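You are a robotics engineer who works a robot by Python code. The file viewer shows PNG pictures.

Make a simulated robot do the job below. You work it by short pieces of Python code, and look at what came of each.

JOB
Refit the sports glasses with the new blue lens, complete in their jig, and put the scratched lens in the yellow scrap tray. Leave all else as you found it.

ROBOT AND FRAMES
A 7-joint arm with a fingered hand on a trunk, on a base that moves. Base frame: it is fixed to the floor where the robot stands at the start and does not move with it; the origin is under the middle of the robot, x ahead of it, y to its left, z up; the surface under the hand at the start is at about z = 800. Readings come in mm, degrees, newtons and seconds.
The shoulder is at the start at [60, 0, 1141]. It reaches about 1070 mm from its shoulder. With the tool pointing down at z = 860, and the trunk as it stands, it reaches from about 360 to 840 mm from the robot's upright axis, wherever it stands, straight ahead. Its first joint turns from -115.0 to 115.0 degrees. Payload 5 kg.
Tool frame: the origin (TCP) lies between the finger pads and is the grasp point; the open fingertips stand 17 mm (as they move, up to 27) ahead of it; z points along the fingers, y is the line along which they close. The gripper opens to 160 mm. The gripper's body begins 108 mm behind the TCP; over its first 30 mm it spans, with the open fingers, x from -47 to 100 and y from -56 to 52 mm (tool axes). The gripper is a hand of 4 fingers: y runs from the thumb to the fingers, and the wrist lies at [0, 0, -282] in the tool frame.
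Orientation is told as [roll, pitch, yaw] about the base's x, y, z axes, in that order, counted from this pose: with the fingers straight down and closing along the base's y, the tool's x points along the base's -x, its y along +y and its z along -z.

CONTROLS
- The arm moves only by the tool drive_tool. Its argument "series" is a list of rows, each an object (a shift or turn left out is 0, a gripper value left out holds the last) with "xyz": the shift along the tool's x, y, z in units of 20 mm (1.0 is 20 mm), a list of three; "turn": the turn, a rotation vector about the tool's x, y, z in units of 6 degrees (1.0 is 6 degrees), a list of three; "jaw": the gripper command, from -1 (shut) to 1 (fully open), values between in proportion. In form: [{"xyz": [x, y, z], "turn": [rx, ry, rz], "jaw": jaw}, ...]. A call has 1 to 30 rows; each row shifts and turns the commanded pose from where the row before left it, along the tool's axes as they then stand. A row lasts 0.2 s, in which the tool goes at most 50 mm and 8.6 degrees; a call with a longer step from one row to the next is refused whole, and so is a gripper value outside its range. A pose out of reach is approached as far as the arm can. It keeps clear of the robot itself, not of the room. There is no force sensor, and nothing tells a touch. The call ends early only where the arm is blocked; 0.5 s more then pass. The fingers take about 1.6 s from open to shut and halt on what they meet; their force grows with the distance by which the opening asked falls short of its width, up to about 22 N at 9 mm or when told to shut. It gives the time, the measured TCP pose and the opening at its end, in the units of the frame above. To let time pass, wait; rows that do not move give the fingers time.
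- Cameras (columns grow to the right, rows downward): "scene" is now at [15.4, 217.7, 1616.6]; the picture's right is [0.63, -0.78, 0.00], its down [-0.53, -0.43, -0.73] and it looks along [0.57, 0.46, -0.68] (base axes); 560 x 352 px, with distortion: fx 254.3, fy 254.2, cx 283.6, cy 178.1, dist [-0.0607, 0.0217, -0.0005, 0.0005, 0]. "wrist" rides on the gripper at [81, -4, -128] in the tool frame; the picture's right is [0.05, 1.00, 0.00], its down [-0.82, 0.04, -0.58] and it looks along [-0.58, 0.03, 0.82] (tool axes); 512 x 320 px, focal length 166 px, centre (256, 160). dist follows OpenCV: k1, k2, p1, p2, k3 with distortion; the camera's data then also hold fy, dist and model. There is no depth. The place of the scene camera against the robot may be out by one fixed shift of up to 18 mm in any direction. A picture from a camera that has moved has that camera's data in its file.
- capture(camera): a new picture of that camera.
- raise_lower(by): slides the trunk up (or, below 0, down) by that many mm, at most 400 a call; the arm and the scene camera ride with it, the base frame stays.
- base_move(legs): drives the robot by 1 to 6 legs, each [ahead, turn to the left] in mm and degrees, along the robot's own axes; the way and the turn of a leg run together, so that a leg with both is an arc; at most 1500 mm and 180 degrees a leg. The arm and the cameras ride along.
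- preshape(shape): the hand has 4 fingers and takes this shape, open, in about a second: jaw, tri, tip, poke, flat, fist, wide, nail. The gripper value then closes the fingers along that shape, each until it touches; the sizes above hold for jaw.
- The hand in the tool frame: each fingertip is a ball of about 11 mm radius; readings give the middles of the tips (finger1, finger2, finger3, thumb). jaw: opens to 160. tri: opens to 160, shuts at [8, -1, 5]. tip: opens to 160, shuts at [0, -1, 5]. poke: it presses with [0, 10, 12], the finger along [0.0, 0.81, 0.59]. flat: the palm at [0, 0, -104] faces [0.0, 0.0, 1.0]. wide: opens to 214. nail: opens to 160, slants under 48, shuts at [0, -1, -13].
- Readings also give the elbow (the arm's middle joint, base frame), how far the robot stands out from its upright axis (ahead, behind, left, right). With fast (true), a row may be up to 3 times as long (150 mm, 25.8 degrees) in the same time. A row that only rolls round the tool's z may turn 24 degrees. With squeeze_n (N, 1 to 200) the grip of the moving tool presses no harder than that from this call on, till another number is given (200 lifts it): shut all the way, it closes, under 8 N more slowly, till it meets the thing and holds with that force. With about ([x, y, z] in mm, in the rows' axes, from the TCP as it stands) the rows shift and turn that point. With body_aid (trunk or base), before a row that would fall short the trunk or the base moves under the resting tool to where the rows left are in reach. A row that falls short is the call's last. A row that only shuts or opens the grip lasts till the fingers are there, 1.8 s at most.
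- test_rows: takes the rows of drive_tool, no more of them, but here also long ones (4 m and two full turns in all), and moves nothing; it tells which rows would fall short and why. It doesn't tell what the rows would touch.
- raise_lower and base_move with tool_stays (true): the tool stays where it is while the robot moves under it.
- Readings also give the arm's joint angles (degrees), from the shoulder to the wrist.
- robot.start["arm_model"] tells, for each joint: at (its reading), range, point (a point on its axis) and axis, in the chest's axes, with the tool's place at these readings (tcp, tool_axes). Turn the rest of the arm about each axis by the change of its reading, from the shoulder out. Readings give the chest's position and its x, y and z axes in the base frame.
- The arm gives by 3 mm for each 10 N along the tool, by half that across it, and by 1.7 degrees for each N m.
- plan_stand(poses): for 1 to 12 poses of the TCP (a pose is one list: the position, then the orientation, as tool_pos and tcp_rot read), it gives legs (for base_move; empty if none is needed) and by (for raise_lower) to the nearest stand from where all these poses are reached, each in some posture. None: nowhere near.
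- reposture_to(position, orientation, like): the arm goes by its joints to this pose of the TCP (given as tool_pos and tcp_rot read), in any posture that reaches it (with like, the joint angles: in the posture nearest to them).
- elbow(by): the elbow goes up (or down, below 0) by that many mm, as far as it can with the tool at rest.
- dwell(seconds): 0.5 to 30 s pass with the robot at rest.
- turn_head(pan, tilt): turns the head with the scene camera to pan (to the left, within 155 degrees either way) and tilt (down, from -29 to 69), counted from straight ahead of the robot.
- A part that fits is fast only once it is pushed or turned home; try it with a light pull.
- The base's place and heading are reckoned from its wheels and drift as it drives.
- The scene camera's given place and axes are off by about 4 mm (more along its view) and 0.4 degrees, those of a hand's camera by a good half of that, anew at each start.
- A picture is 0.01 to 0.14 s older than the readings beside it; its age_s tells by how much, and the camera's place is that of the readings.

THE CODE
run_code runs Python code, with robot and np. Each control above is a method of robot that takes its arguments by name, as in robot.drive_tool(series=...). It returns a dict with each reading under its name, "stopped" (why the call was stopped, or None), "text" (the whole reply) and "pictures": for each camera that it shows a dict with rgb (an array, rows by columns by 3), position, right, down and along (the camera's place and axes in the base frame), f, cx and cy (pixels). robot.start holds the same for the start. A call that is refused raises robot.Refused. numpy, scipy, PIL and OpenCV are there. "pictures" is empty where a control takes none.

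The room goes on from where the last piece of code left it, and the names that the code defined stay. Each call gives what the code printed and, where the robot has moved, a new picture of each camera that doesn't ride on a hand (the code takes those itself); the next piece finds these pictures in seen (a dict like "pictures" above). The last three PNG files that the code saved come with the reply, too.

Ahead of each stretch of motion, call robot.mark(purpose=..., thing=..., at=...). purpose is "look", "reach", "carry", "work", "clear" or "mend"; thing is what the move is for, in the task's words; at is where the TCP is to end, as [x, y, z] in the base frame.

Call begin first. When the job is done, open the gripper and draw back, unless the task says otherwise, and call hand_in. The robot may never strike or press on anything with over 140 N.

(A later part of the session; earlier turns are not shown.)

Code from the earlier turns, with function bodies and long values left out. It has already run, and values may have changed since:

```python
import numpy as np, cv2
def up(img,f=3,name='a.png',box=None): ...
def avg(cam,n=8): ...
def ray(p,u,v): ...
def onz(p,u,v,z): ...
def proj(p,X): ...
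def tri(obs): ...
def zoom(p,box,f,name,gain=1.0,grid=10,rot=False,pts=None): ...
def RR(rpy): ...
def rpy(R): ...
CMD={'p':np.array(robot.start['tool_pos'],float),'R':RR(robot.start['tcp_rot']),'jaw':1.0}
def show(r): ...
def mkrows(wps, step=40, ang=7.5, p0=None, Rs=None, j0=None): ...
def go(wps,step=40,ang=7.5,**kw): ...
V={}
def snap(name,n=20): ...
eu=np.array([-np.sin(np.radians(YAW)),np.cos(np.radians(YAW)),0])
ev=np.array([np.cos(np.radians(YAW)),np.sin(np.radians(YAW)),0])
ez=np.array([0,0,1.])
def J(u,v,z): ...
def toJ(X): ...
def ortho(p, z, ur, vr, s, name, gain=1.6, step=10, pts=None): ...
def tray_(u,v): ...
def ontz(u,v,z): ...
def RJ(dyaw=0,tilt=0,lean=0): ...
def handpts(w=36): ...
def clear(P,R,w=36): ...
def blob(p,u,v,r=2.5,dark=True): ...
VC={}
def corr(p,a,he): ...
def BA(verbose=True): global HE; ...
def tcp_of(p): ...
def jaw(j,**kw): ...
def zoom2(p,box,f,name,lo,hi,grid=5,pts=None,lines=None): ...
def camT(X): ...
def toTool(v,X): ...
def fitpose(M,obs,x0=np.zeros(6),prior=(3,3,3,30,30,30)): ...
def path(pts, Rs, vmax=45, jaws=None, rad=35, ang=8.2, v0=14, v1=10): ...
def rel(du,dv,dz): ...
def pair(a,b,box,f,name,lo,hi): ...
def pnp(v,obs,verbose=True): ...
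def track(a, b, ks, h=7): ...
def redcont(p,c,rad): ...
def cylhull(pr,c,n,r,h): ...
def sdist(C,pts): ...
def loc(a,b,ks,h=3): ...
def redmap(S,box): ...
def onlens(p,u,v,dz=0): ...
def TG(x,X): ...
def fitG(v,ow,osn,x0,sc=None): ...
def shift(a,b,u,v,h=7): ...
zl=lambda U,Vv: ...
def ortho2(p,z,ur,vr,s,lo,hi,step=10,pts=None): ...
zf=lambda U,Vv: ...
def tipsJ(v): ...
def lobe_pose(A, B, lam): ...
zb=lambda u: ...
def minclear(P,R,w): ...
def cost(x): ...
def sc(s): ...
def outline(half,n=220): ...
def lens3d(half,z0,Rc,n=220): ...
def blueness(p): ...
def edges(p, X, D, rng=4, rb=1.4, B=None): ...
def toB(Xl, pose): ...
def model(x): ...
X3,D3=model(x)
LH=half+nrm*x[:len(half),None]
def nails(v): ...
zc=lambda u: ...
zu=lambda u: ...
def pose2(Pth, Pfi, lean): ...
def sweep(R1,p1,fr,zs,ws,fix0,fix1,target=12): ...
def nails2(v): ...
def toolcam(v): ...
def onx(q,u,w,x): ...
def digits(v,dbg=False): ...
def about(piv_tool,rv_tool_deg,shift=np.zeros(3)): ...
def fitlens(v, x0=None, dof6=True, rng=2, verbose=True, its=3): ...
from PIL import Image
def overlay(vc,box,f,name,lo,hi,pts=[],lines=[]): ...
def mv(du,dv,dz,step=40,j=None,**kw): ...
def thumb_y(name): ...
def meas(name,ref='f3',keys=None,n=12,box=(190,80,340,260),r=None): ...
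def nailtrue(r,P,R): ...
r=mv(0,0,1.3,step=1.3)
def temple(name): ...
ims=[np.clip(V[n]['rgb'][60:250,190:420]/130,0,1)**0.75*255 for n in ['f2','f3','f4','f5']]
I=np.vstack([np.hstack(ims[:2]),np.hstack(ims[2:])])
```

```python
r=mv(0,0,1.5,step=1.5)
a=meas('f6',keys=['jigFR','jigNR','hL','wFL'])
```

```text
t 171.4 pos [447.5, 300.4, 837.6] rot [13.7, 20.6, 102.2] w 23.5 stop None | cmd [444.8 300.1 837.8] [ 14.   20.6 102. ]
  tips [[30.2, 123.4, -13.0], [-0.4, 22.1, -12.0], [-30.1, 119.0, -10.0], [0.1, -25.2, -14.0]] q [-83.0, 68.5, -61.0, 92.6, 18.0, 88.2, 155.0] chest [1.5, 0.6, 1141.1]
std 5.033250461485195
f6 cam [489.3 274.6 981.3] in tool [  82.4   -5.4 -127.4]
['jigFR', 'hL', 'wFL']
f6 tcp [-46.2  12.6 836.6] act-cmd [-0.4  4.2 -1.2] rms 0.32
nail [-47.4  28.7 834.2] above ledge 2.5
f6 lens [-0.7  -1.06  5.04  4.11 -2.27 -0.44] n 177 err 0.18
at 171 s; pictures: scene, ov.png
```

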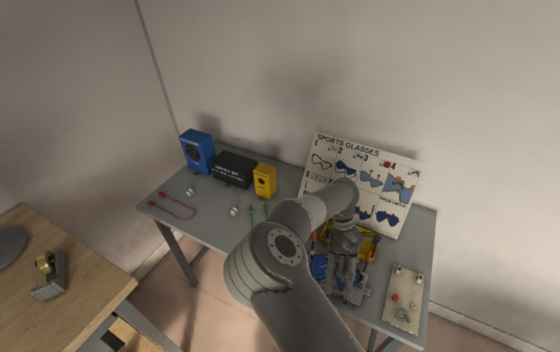

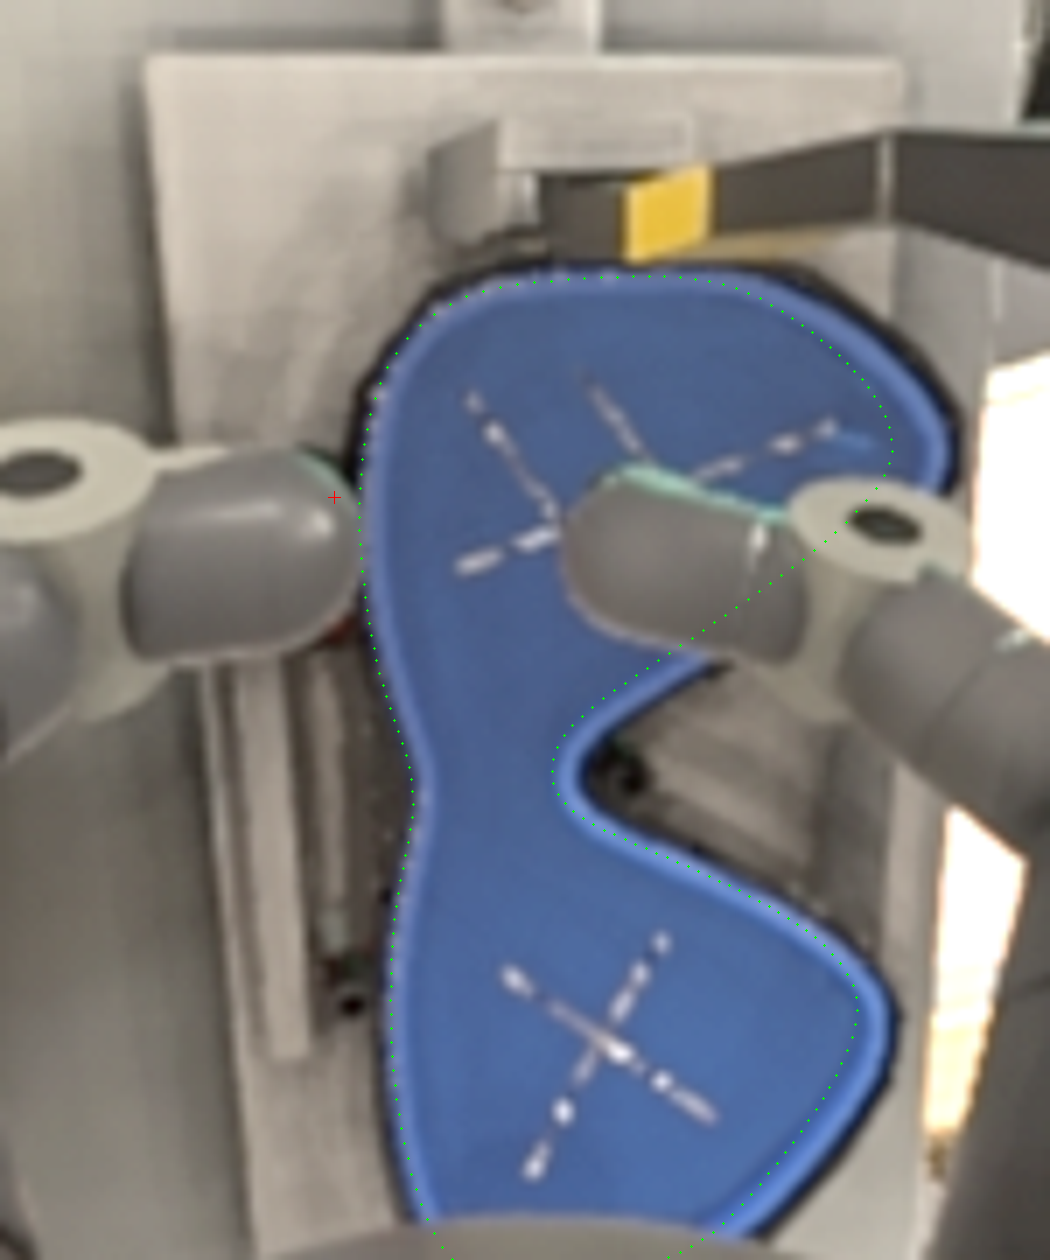

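```python
v=snap('f6',25)
P,R=loc('f3','f6',['jigFR','jigNR','wFL'],3)
Image.fromarray((np.clip(v['rgb']/150,0,1)**0.75*255).astype('uint8')).resize((1536,960),Image.LANCZOS).save('/tmp/f6.png')
x,out=fitlens('f6',x0=[-0.7,-1.06,5.04,4.11,-2.27,-0.44])
out=np.array(out)
for k in range(0,220,14):
    print(np.round(toJ(X3[k]),1), np.round(toJ(out[k])-toJ(X3[k]),1))
s=avg('scene',8)
zoom2(s,(290,215,400,320),9,'s6',0,160)
```

```text
std 3.751567972720324
f6 cam [489.3 274.6 981.3] in tool [  82.4   -5.4 -127.4]
['jigFR', 'wFL']
f6 tcp [-46.3  12.3 836.7] act-cmd [-0.6  3.9 -1.1] rms 0.26
f6 lens [-0.82 -1.43  5.07  4.11 -2.29 -0.34] n 177 err 0.17
[  0.5  18.7 824.4] [-1.3 -1.9  3. ]
[ 28.8  24.1 827.4] [-1.2 -1.6  1.5]
[ 57.5  24.2 837. ] [-0.8 -0.8  0.3]
[ 74.9   4.8 846.7] [-0.3  0.1  1. ]
[ 72.3 -23.7 845. ] [-0.2  0.   3.1]
[ 56.7 -47.8 836.7] [-0.3 -0.6  5.5]
[ 32.7 -44.3 828.3] [-0.7 -1.3  6.2]
[ 17.  -20.3 825.4] [-0.9 -1.7  5.2]
[ -3.5  -4.2 824.5] [-1.1 -1.9  4.8]
[-20.2 -27.3 826. ] [-0.8 -1.8  7.2]
[-37.6 -50.1 829.9] [-0.5 -1.5  9.5]
[-61.  -41.4 839.2] [-0.2 -1.   9.8]
[-73.3 -15.7 846.4] [-0.1 -0.6  8.4]
[-72.5  13.1 845.9] [-0.3 -0.7  6.3]
[-48.2  25.2 833.5] [-0.9 -1.5  4.5]
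[-19.6  22.9 825.9] [-1.2 -1.9  3.5]
std 0.7121072690861407
Traceback (most recent call last):
  File "code149", line 9, in <module>
    zoom2(s,(290,215,400,320),9,'s6',0,160)
    ~~~~~^^^^^^^^^^^^^^^^^^^^^^^^^^^^^^^^^^
  File "code18", line 19, in zoom2
    if name: Image.fromarray(im).save(name)
             ~~~~~~~~~~~~~~~~~~~~~~~~^^^^^^
ValueError: unknown file extension:
at 171 s; pictures: f6.png
```

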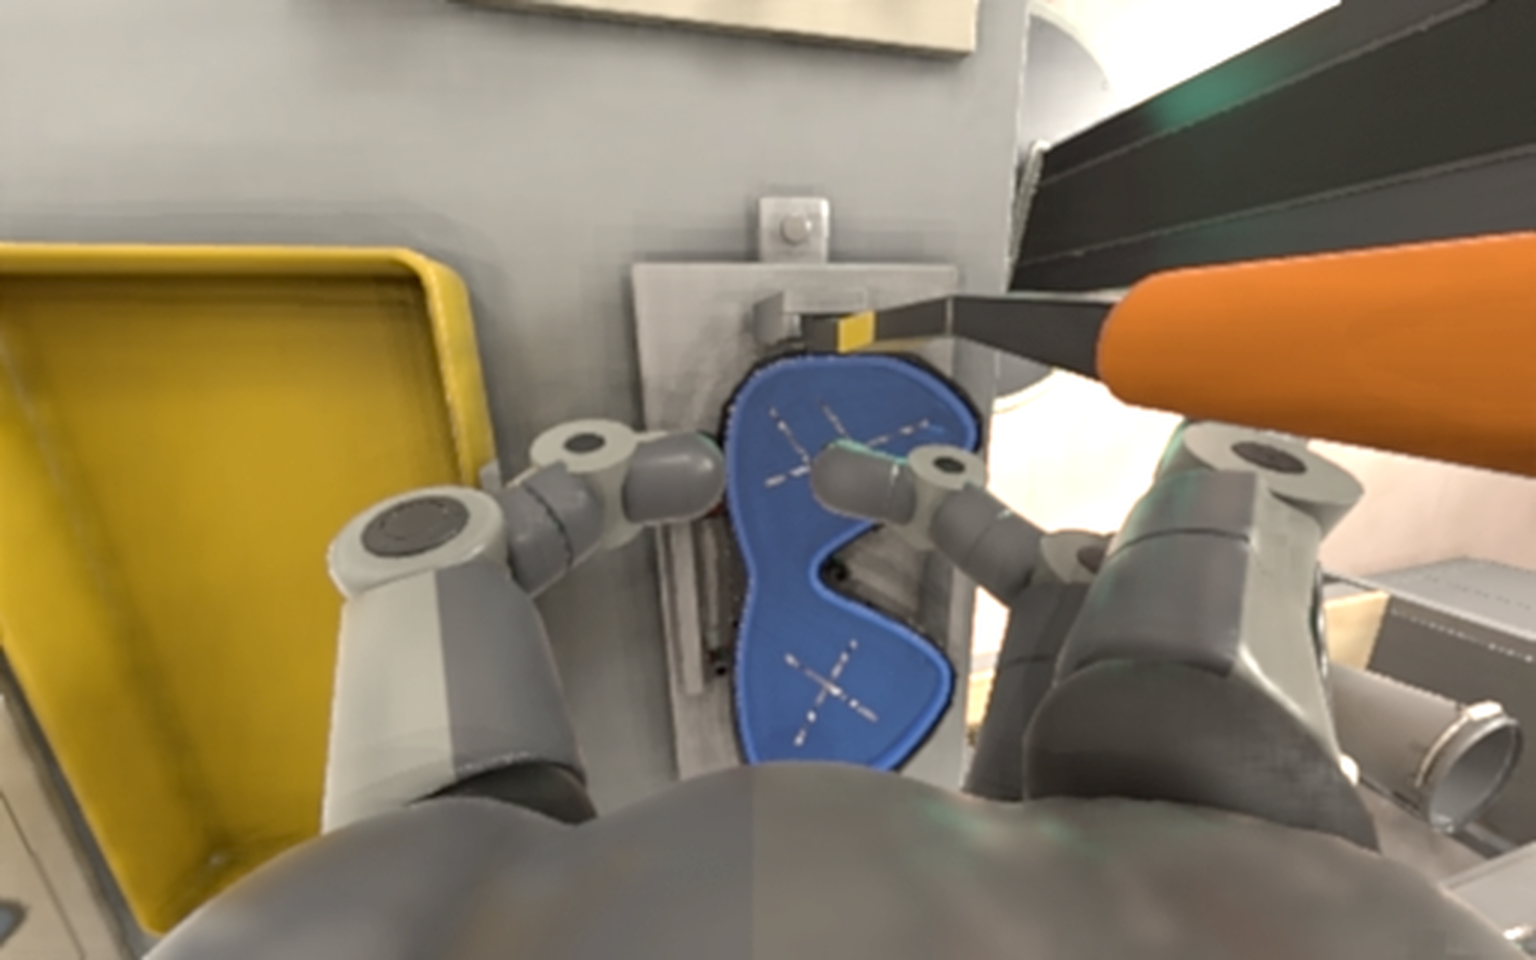

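```python
robot.mark(purpose="mend", thing="frame in the jig", at=[float(x) for x in CMD['p']+6*ev-4*ez])
p0=CMD['p'].copy()
r=go([(p0+1*ev-4.5*ez,CMD['R'],CMD['jaw'],3),(p0+6*ev-4.5*ez,CMD['R'],CMD['jaw'],3)],step=3)
a=meas('f7',keys=['jigFR','jigNR','hL','wFL'])
```

```text
t 172.7 pos [451.6, 300.9, 834.1] rot [13.9, 20.4, 102.1] w 22.4 stop None | cmd [450.7 301.3 833.3] [ 14.   20.6 102. ]
  tips [[30.2, 123.4, -13.0], [0.2, 22.6, -11.6], [-30.1, 119.0, -10.0], [-0.2, -21.0, -15.2]] q [-82.3, 69.1, -60.6, 91.6, 18.2, 88.5, 155.1] chest [0.7, 0.5, 1141.2]
std 3.7595358216983583
f7 cam [492.7 277.4 977.2] in tool [  79.5   -4.7 -128. ]
['jigFR', 'jigNR', 'hL', 'wFL']
f7 tcp [-45.6  16.4 832.3] act-cmd [ 0.1  2.  -1. ] rms 0.84
nail [-46.8  32.6 829.9] above ledge -1.6
f7 lens [-0.85 -1.11  5.24  6.22 -1.34  0.07] n 176 err 0.16
at 173 s; pictures: scene, ov.png
```

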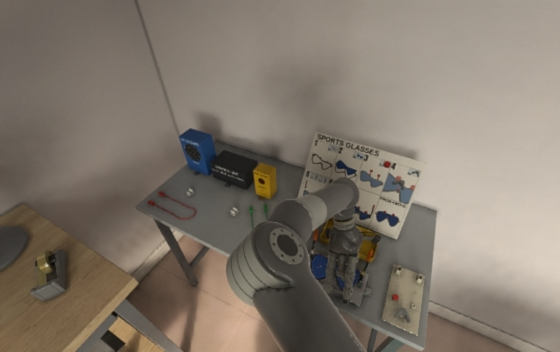

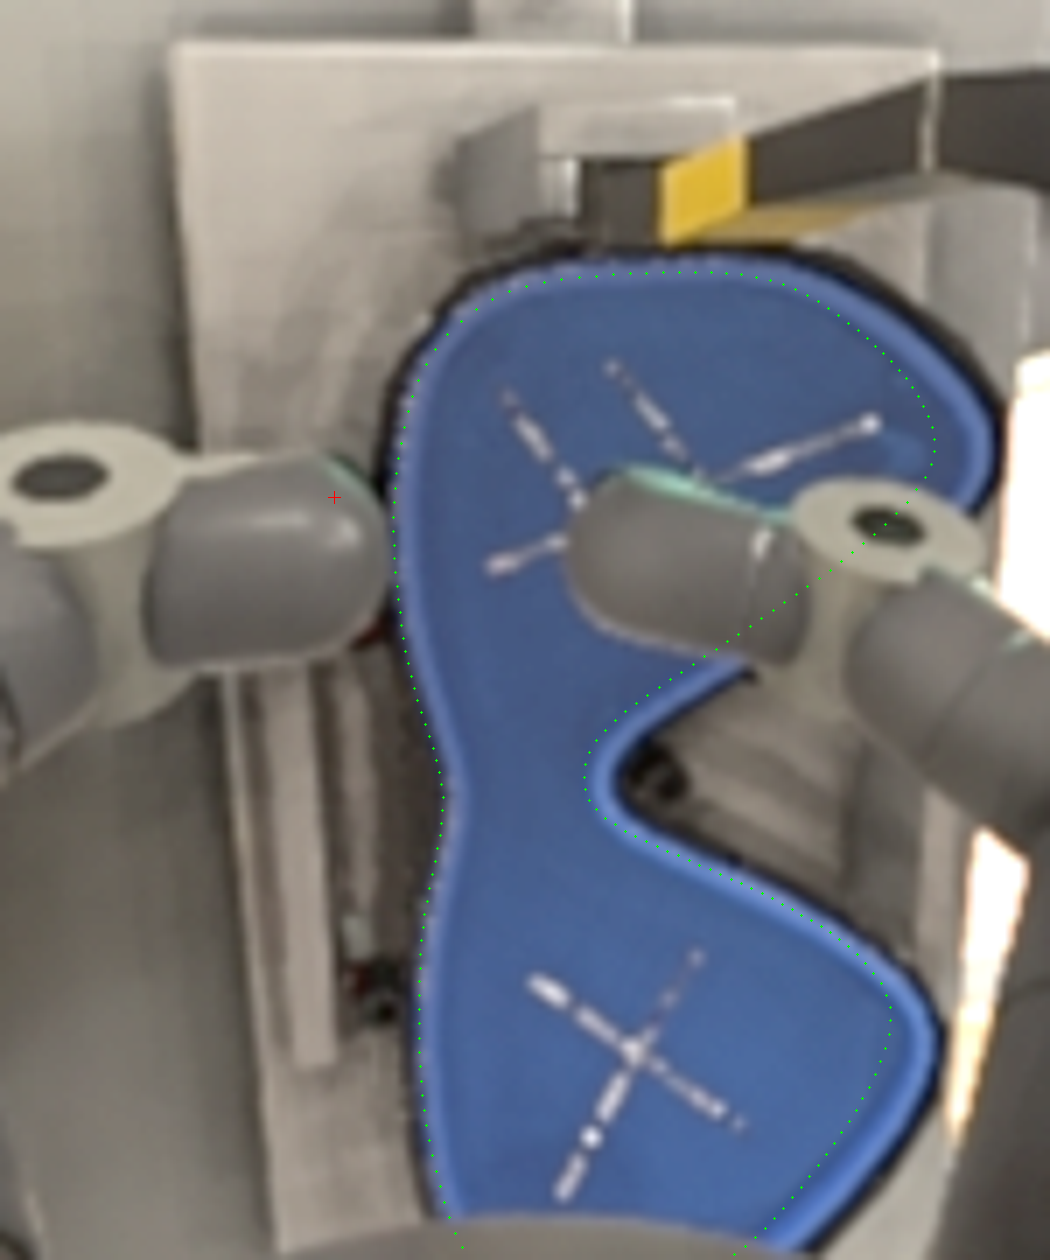

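```python
v=snap('f7',25)
P,R=loc('f2','f7',['jigFR','jigNR','wFL'],3)
Image.fromarray((np.clip(v['rgb']/150,0,1)**0.75*255).astype('uint8')).resize((1536,960),Image.LANCZOS).save('/tmp/f7.png')
x,out=fitlens('f7',x0=[-0.85,-1.11,5.24,6.22,-1.34,0.07])
out=np.array(out)
for k in range(0,220,14):
    print(np.round(toJ(X3[k]),1), np.round(toJ(out[k])-toJ(X3[k]),1))
s=avg('scene',8)
zoom2(s,(290,215,400,320),9,'/tmp/s7.png',0,160)
print(r['fingertips'])
tb=P+R@np.array([-0.2,-21,-15.2]); print('thumb ball',toJ(tb))
fb=P+R@np.array([0.2,22.6,-11.6]); print('finger ball',toJ(fb))
```

```text
std 2.914807932494016
f7 cam [492.7 277.4 977.2] in tool [  79.5   -4.7 -128. ]
['jigFR', 'jigNR', 'wFL']
f7 tcp [-45.2  15.6 832.8] act-cmd [ 0.6  1.2 -0.5] rms 0.16
f7 lens [-0.34 -1.78  5.69  6.23 -1.39 -0.1 ] n 176 err 0.16
[  0.5  18.7 824.4] [-0.6 -2.6  2.6]
[ 28.8  24.1 827.4] [-0.5 -2.2  1.3]
[ 57.5  24.2 837. ] [-0.3 -1.2  0.6]
[ 74.9   4.8 846.7] [-0.  -0.   2.2]
[ 72.3 -23.7 845. ] [ 0.  -0.   5.3]
[ 56.7 -47.8 836.7] [-0.1 -0.8  8.4]
[ 32.7 -44.3 828.3] [-0.3 -1.7  8.6]
[ 17.  -20.3 825.4] [-0.4 -2.2  6.4]
[ -3.5  -4.2 824.5] [-0.5 -2.4  5.2]
[-20.2 -27.3 826. ] [-0.4 -2.1  8.1]
[-37.6 -50.1 829.9] [-0.2 -1.6 11. ]
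[-61.  -41.4 839.2] [-0.  -0.6 10.5]
[-73.3 -15.7 846.4] [ 0.1 -0.   8. ]
[-72.5  13.1 845.9] [-0.  -0.2  4.9]
[-48.2  25.2 833.5] [-0.4 -1.6  3. ]
[-19.6  22.9 825.9] [-0.5 -2.4  2.6]
std 0.7120630118460373
[[30.2, 123.4, -13.0], [0.2, 22.6, -11.6], [-30.1, 119.0, -10.0], [-0.2, -21.0, -15.2]]
thumb ball [-41.59562592  39.64725594 841.83576486]
finger ball [-39.54343289  -3.55227862 848.47941634]
at 173 s; pictures: f7.png, s7.png
```

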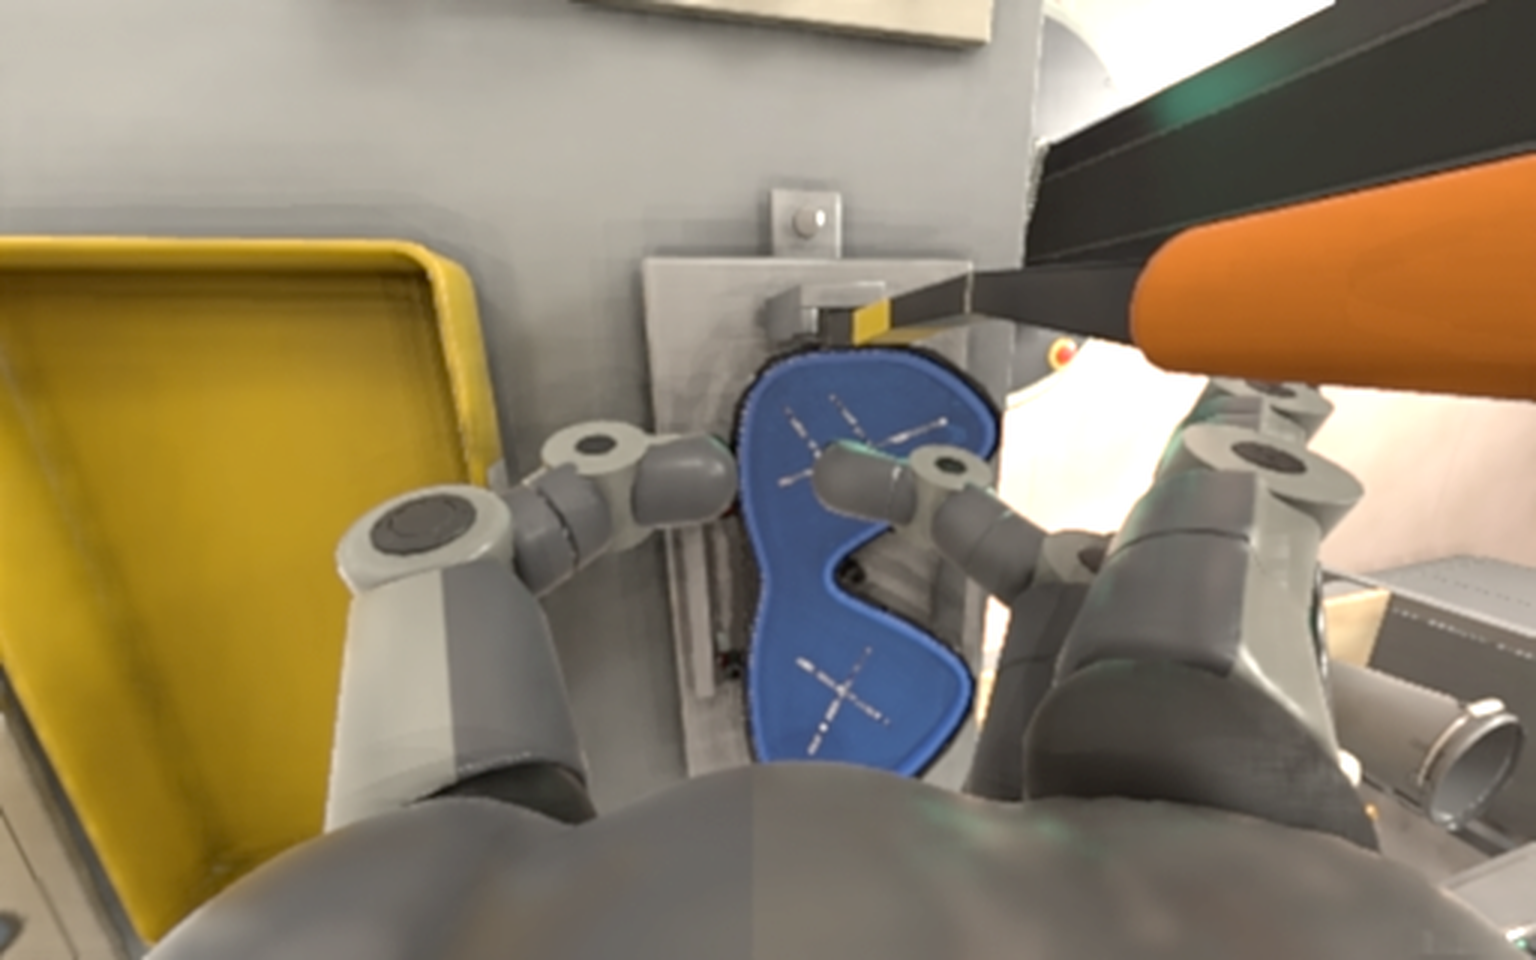

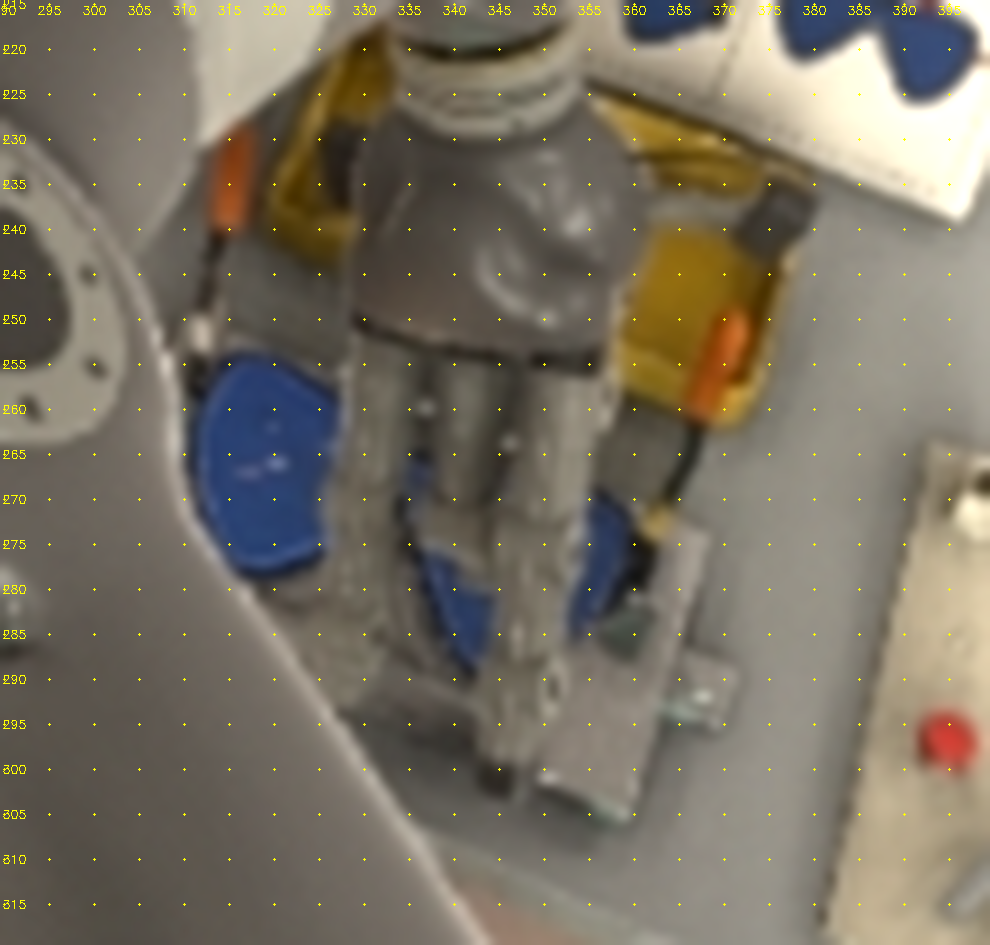

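```python
p0=CMD['p'].copy()
robot.mark(purpose="mend", thing="frame in the jig", at=[float(x) for x in p0+3*ev+4*ez])
r=go([(p0+3*ev+4*ez,CMD['R'],CMD['jaw'],2.5)],step=2.5)
a=meas('f8',ref='f2',keys=['jigFR','jigNR','wFL'])
```

```text
t 173.4 pos [452.9, 302.7, 838.2] rot [13.9, 20.4, 102.3] w 23.4 stop None | cmd [453.6 302.  837.3] [ 14.   20.6 102. ]
  tips [[30.2, 123.4, -13.0], [0.2, 22.6, -11.6], [-30.1, 119.0, -10.0], [-0.1, -23.9, -13.5]] q [-82.1, 68.9, -60.8, 91.2, 17.7, 89.0, 155.0] chest [-0.1, 0.5, 1141.3]
std 2.3980542668965237
f8 cam [493.6 277.4 981.2] in tool [  81.1   -4.  -127.1]
['jigFR', 'jigNR', 'wFL']
f8 tcp [-44.3  17.3 836.5] act-cmd [ 1.5 -0.1 -0.8] rms 0.24
nail [-45.5  33.4 834. ] above ledge 3.0
f8 lens [-0.07 -0.27  0.48  0.38 -0.27 -0.22] n 180 err 0.15
at 173 s; pictures: scene, ov.png
```

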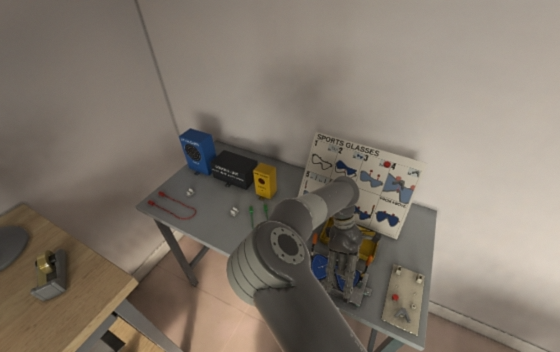

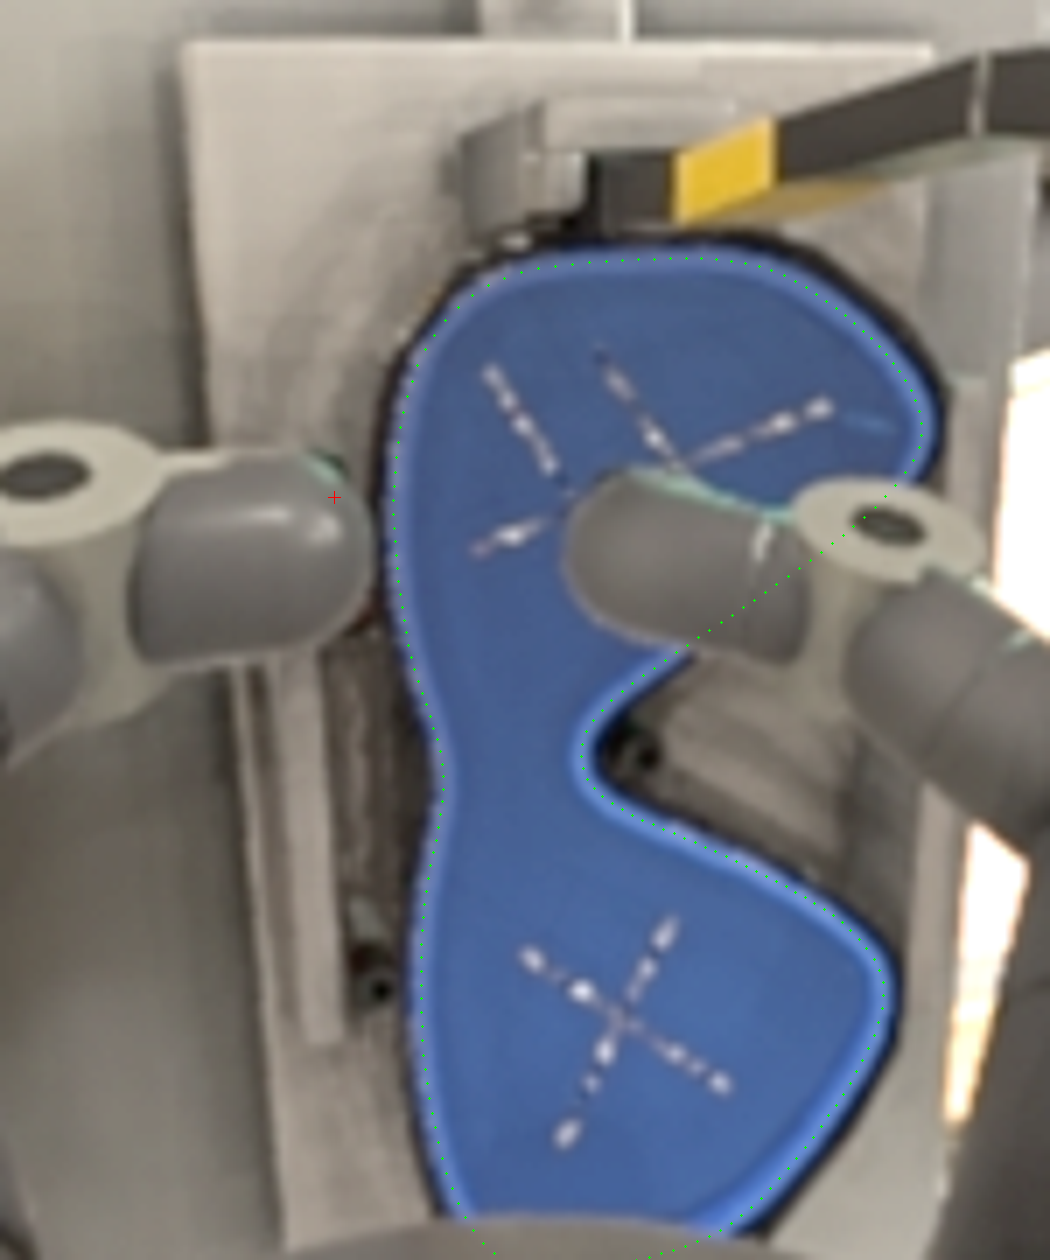

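```python
tgt=J(-52,10.6,842)
print(clear(tgt,CMD['R'],24), clear(J(-52,5,834),CMD['R'],24))
print(LH if np.size(LH)<100 else np.round(np.array([toJ(x) for x in X3[186:202]]),1))
robot.mark(purpose="reach", thing="scratched lens", at=[float(x) for x in tgt])
p0=CMD['p'].copy()
r=go([(p0+6*ez-2*eu-1*ev,CMD['R'],CMD['jaw'],6),(tgt+1*ez,CMD['R'],CMD['jaw'],5),(tgt,CMD['R'],CMD['jaw'],5)],step=6)
def meas(name,ref='f2',keys=None,n=16,box=(190,80,340,260)):
    v=snap(name,n)
    P,R=loc(ref,name,keys or ['jigFR','jigNR','wFL','hL'],3)
    th=np.array(r['fingertips'][3])
    tn=P+R@(th+np.array([0.1,8.9,12.9]))
    print('nail',np.round(toJ(tn),1),'above ledge',round(tn[2]-zu(toJ(tn)[0]),1),'thumb',th)
    try:
        fitlens(name)
    except Exception as e: print('fit',e)
    overlay(VC[name],box,7,'ov',0,130,[tn],[X3])
    return P,R
a=meas('f9')
```

```text
{'thumb': (32.0, 835.5), 'f2': (18.2, 846.9), 'f1': (22.8, 880.3), 'f3': (44.1, 859.2), 'cam': (26.8, 969.7), 'rod': (39.5, 990.7), 'body': (20.6, 916.8)} {'thumb': (27.7, 827.5), 'f2': (19.5, 838.9), 'f1': (24.6, 872.3), 'f3': (44.0, 851.2), 'cam': (21.3, 961.7), 'rod': (32.3, 982.7), 'body': (18.7, 908.8)}
[[  0.          18.68553611]
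 [  7.95093561  19.81418532]
 [ 17.99433592  22.42134486]
 [ 30.03495599  24.28615445]
 [ 44.00022761  25.24158104]
 [ 56.94851788  24.23093339]
 [ 66.71745009  20.96119678]
 [ 72.55363216  14.28802004]
 [ 74.37694951   3.94423561]
 [ 74.47064029  -7.94013161]
 [ 72.97453609 -19.99250232]
 [ 67.72683701 -31.85485217]
 [ 60.607631   -42.70857978]
 [ 53.20779763 -50.38617467]
 [ 45.99925064 -53.64525739]
 [ 38.49508178 -50.50650447]
 [ 29.78902679 -41.14606219]
 [ 20.94030861 -27.83206435]
 [ 13.84508119 -15.87737142]
 [  8.39018615  -7.8469607 ]
 [  3.96850761  -4.14018865]
 [  0.          -3.24899564]]
t 174.6 pos [446.0, 295.4, 843.2] rot [13.9, 20.4, 102.3] w 23.6 stop None | cmd [448.3 294.4 842. ] [ 14.   20.6 102. ]
  tips [[30.2, 123.4, -13.0], [0.2, 22.6, -11.6], [-30.1, 119.0, -10.0], [-0.1, -23.9, -13.5]] q [-83.1, 67.8, -61.3, 93.4, 17.7, 88.2, 154.5] chest [0.0, 0.5, 1141.3]
std 3.0281288262665877
f9 cam [488.  271.6 987.2] in tool [  80.4   -5.2 -128.8]
['jigFR', 'jigNR', 'wFL', 'hL']
f9 tcp [-50.4  11.5 842.6] act-cmd [1.6 0.9 0.6] rms 0.16
nail [-51.4  26.2 839.8] above ledge 6.5 thumb [ -0.1 -23.9 -13.5]
f9 lens [-0.47 -0.22  0.57  0.21 -0.13 -0.1 ] n 174 err 0.17
at 175 s; pictures: scene, ov.png
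```

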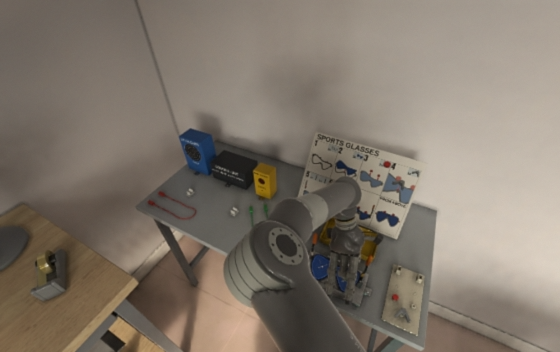

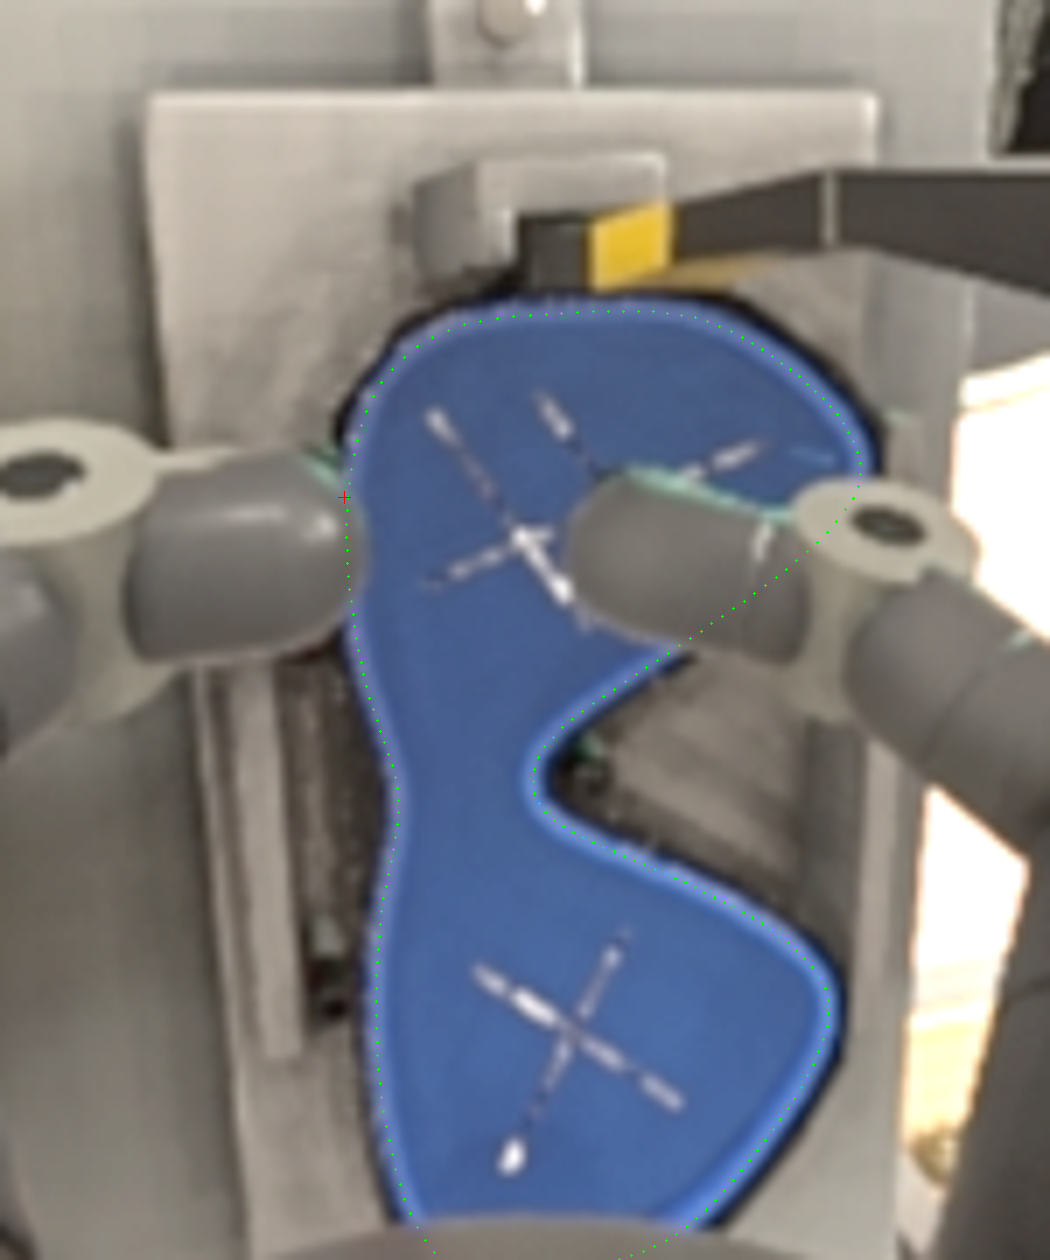

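```python
r=mv(0,2.0,-3,step=3)
a=meas('f10')
```

```text
t 175.2 pos [449.7, 296.1, 840.8] rot [13.9, 20.5, 102.2] w 23.6 stop None | cmd [450.2 294.9 839. ] [ 14.   20.6 102. ]
  tips [[30.2, 123.4, -13.0], [0.2, 22.6, -11.6], [-30.1, 119.0, -10.0], [-0.1, -23.9, -13.5]] q [-82.7, 68.3, -61.1, 92.8, 17.8, 88.3, 154.6] chest [0.0, 0.5, 1141.3]
std 2.530120295258197
f10 cam [489.8 271.7 983.1] in tool [  80.1   -3.7 -126.6]
['jigFR', 'jigNR', 'wFL', 'hL']
f10 tcp [-50.2  12.5 839.7] act-cmd [ 1.8 -0.1  0.7] rms 0.14
nail [-51.3  27.2 836.8] above ledge 3.6 thumb [ -0.1 -23.9 -13.5]
f10 lens [-0.32 -0.38  0.45 -0.06  0.09 -0.22] n 177 err 0.17
at 175 s; pictures: scene, ov.png
```

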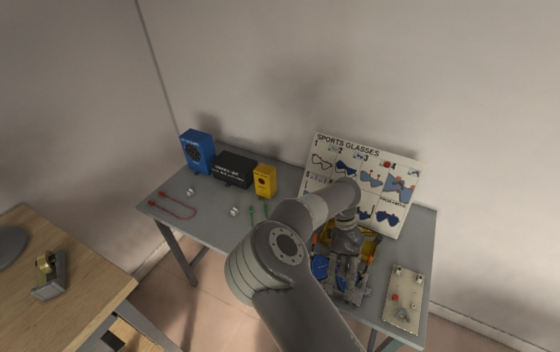

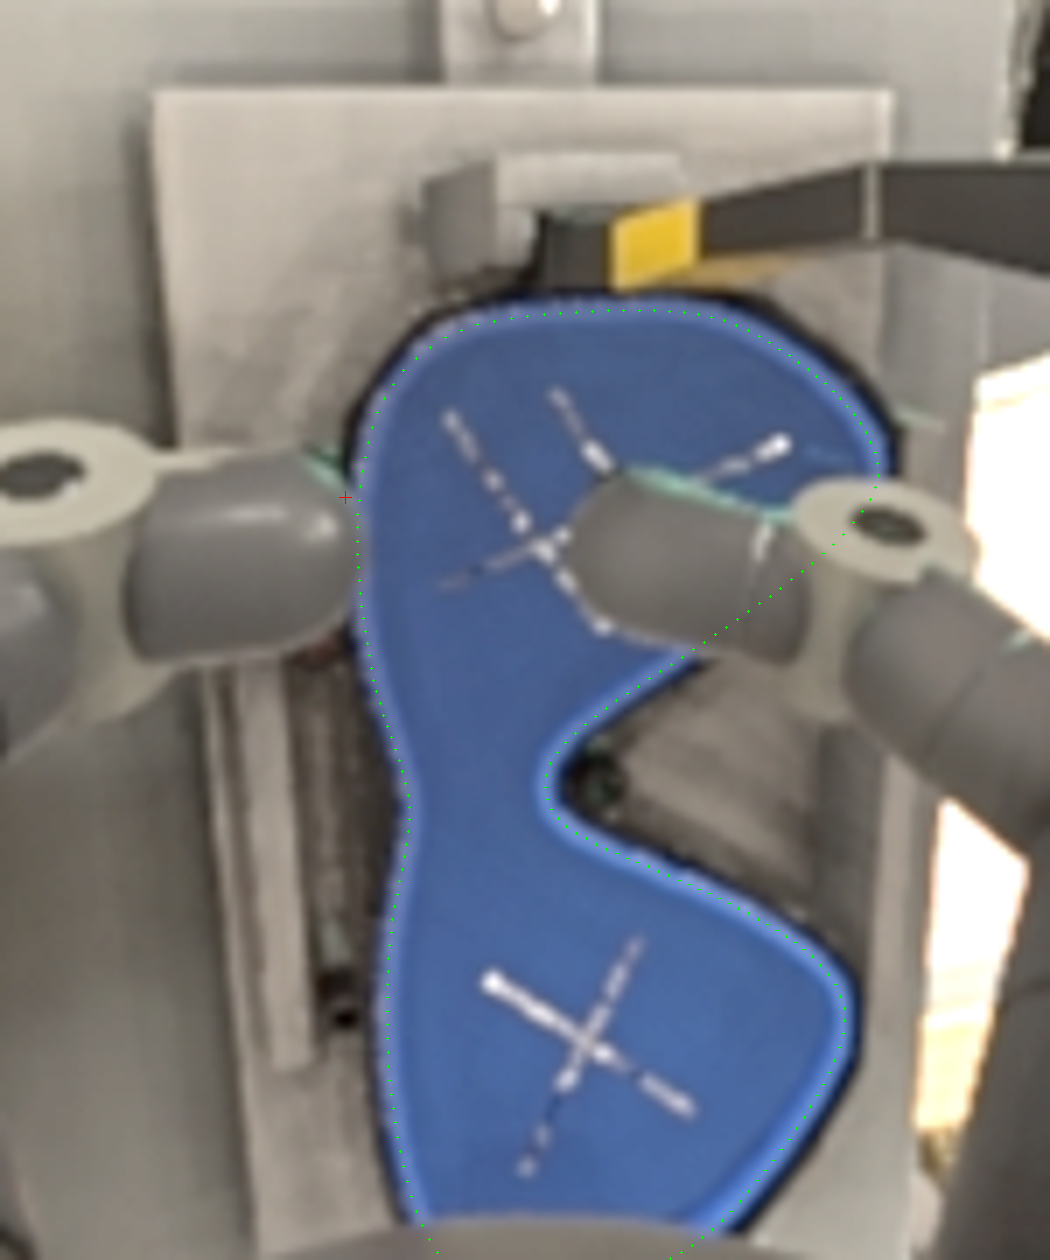

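```python
robot.mark(purpose="work", thing="scratched lens", at=[float(x) for x in CMD['p']-6*ez])
r=mv(0,0.4,-6,step=2.5)
a=meas('f11')
```

```text
t 176.3 pos [451.9, 297.8, 836.1] rot [13.6, 20.4, 102.1] w 24.5 stop None | cmd [450.6 294.9 833. ] [ 14.   20.6 102. ]
  tips [[30.2, 123.4, -13.0], [0.2, 22.6, -11.6], [-30.1, 119.0, -10.0], [-0.3, -22.9, -15.1]] q [-82.4, 68.8, -60.9, 92.5, 18.4, 87.8, 154.7] chest [-0.3, 0.4, 1141.3]
std 3.976146609516646
f11 cam [491.8 273.1 979.3] in tool [  80.4   -4.  -127.4]
['jigFR', 'jigNR', 'wFL', 'hL']
f11 tcp [-50.3  14.9 834.6] act-cmd [1.7 1.9 1.6] rms 0.28
nail [-50.5  29.1 833.4] above ledge 0.5 thumb [ -0.3 -22.9 -15.1]
f11 lens [-0.27 -0.21  0.61  0.87  0.05 -0.31] n 173 err 0.13
at 176 s; pictures: scene, ov.png
```

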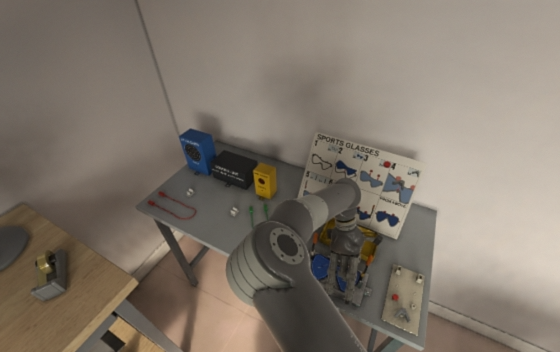

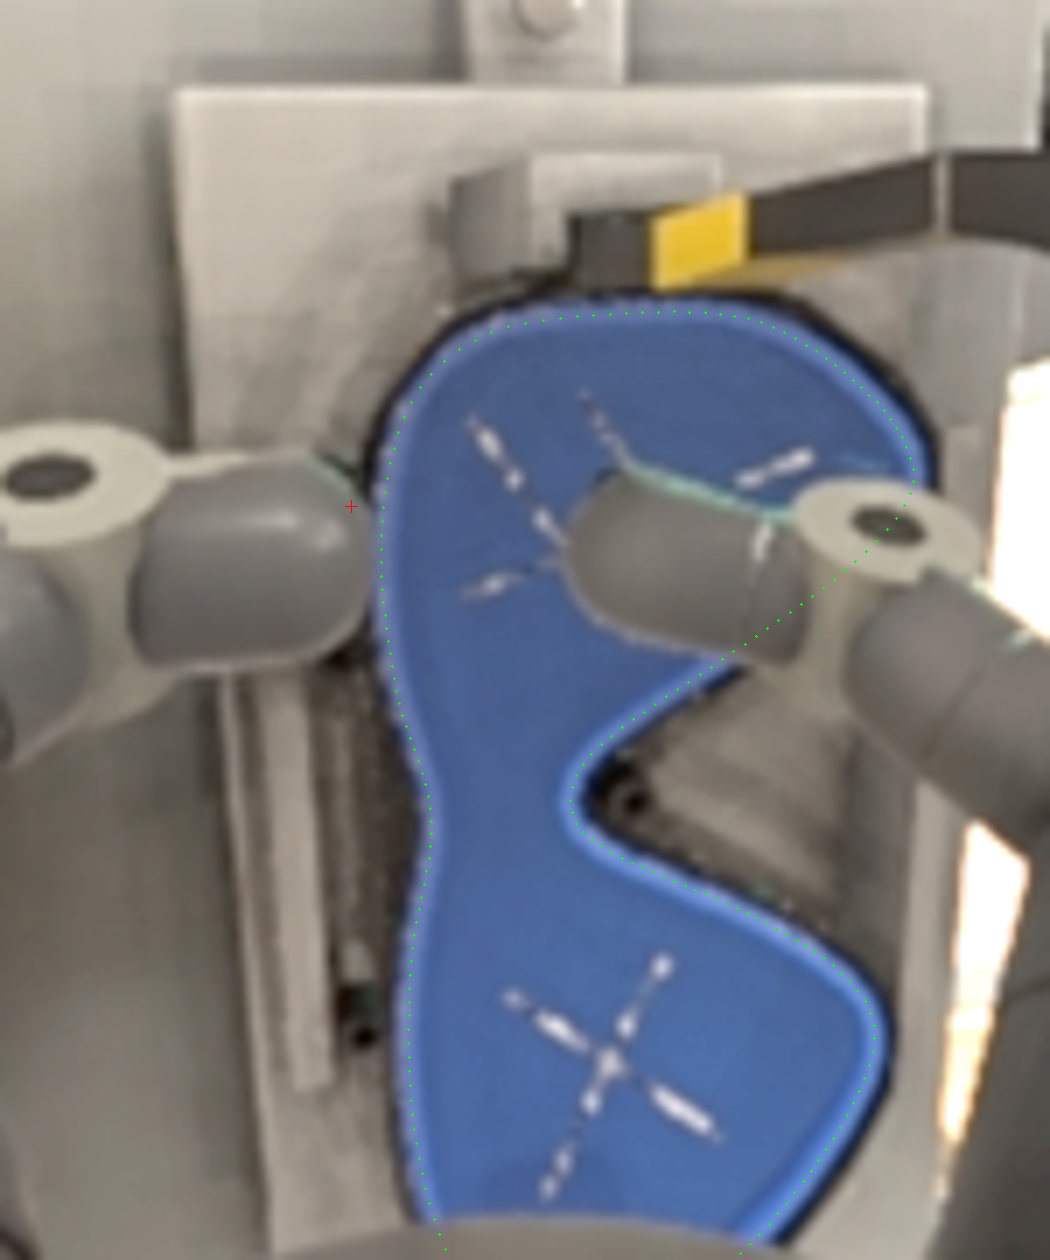

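```python
robot.mark(purpose="work", thing="scratched lens", at=[float(x) for x in CMD['p']-5*ev])
r=mv(0,-5,0,step=2)
a=meas('f12')
```

```text
t 177.1 pos [448.4, 297.7, 837.0] rot [13.3, 20.3, 102.0] w 25.3 stop None | cmd [445.7 293.9 833. ] [ 14.   20.6 102. ]
  tips [[30.2, 123.4, -13.0], [0.2, 22.6, -11.6], [-30.1, 119.0, -10.0], [-0.5, -24.5, -14.1]] q [-83.1, 68.4, -61.2, 93.3, 18.7, 87.3, 154.9] chest [-0.3, 0.3, 1141.4]
std 2.930027811612524
f12 cam [487.  272.1 981.4] in tool [  81.1   -3.  -128.1]
['jigFR', 'jigNR', 'wFL', 'hL']
f12 tcp [-49.7  12.6 836.5] act-cmd [2.3 4.6 3.5] rms 0.19
nail [-50.2  28.  834.1] above ledge 1.3 thumb [ -0.5 -24.5 -14.1]
f12 lens [-0.71 -0.68  0.94  0.53  0.1  -0.33] n 176 err 0.13
at 177 s; pictures: scene, ov.png
```

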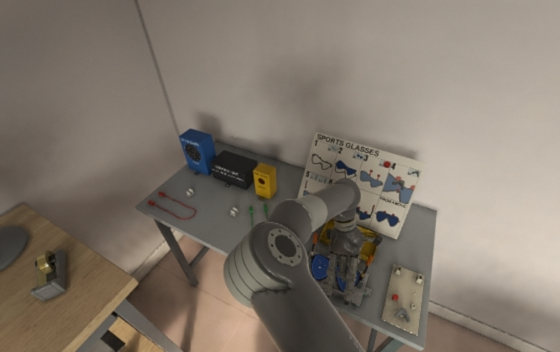

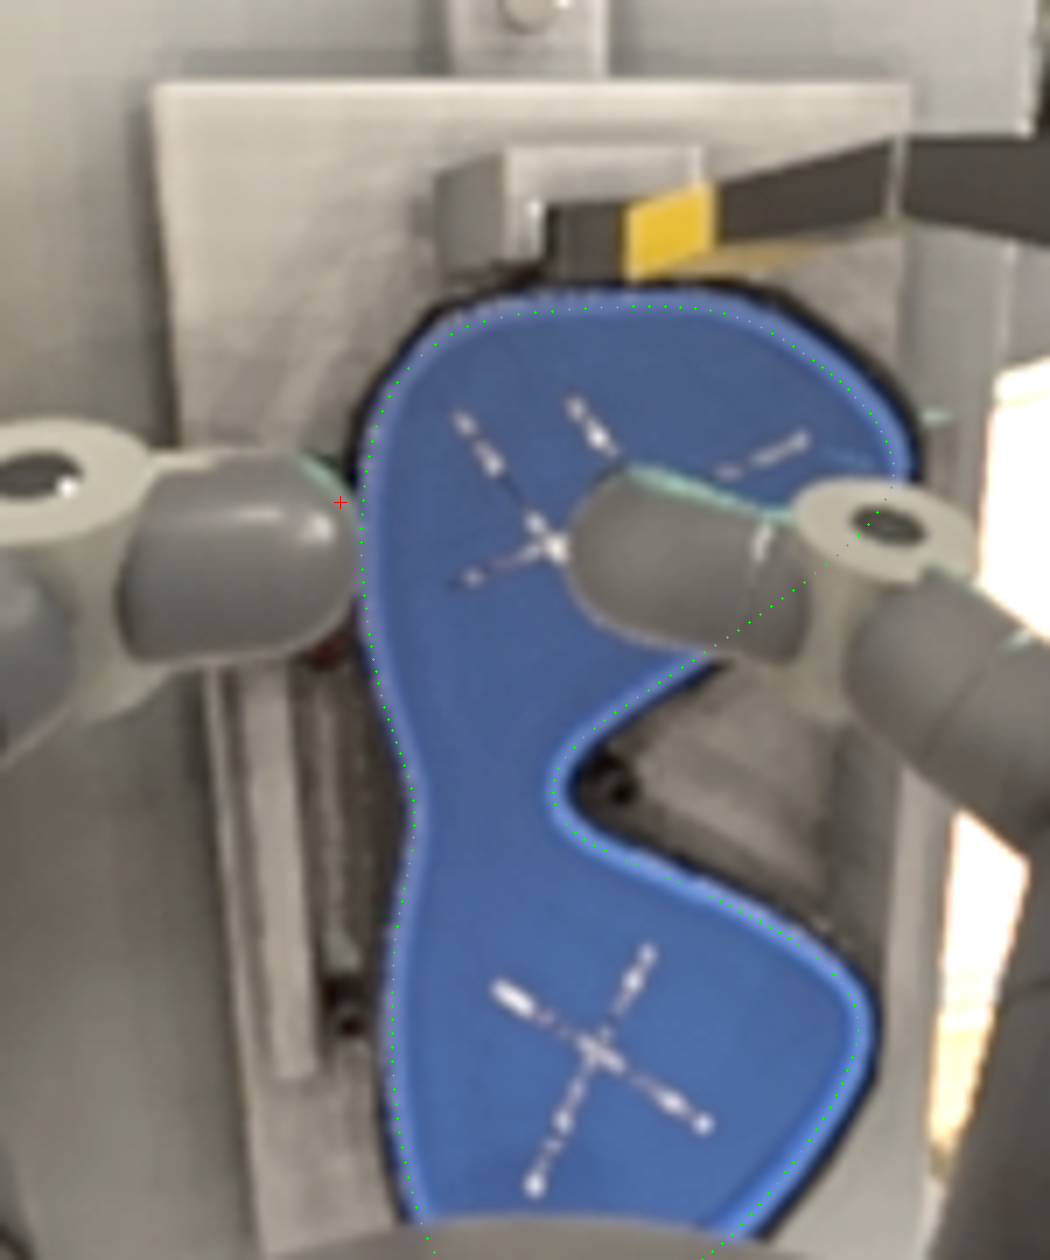

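```python
def ballrel(P,R,th,x):
    # thumb ball centre relative to the lens bead (v, height along the lens normal), with the lens's own shift taken out
    b=toJ(P+R@np.array(th))
    return b
def meas(name,ref='f2',keys=None,n=16,box=(190,80,340,260),x0=None):
    v=snap(name,n)
    P,R=loc(ref,name,keys or ['jigFR','jigNR','wFL','hL'],3)
    th=np.array(r['fingertips'][3])
    tn=P+R@(th+np.array([0.1,8.9,12.9]))
    print('nail',np.round(toJ(tn),1),'above ledge',round(tn[2]-zu(toJ(tn)[0]),1),'thumb',th)
    x,out=fitlens(name,x0=x0)
    out=np.array(out); b=P+R@th
    oo=np.vstack([out[i]+(out[(i+1)%220]-out[i])*t for i in range(220) for t in (0,.25,.5,.75)])
    d=np.linalg.norm(oo-b,axis=1); k=d.argmin(); dd=toJ(b)-toJ(oo[k])
    print('ball-bead dist',round(d[k],1),'dv',round(dd[1],1),'h',round(np.hypot(dd[0],dd[2]),1))
    overlay(VC[name],box,7,'ov',0,130,[tn],[X3])
    return P,R
r=mv(0,-1,3,step=1.5)
a=meas('f13')
```

```text
t 178.2 pos [446.2, 297.0, 838.9] rot [13.4, 20.3, 102.2] w 25.5 stop None | cmd [444.8 293.7 836. ] [ 14.   20.6 102. ]
  tips [[30.2, 123.4, -13.0], [0.2, 22.6, -11.6], [-30.1, 119.0, -10.0], [0.5, -26.2, -12.9]] q [-83.4, 68.1, -61.3, 93.7, 18.5, 87.3, 154.7] chest [-0.2, 0.6, 1141.2]
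std 3.082469714964285
f13 cam [486.7 271.9 982.5] in tool [  80.9   -4.8 -127.8]
['jigFR', 'jigNR', 'wFL', 'hL']
f13 tcp [-48.7  10.4 838.4] act-cmd [3.3 3.4 2.4] rms 0.12
nail [-50.7  27.2 834.8] above ledge 1.8 thumb [  0.5 -26.2 -12.9]
f13 lens [-0.56 -0.41  0.55  0.61  0.3  -0.38] n 177 err 0.15
ball-bead dist 18.3 dv 14.5 h 11.2
at 178 s; pictures: scene, ov.png
```

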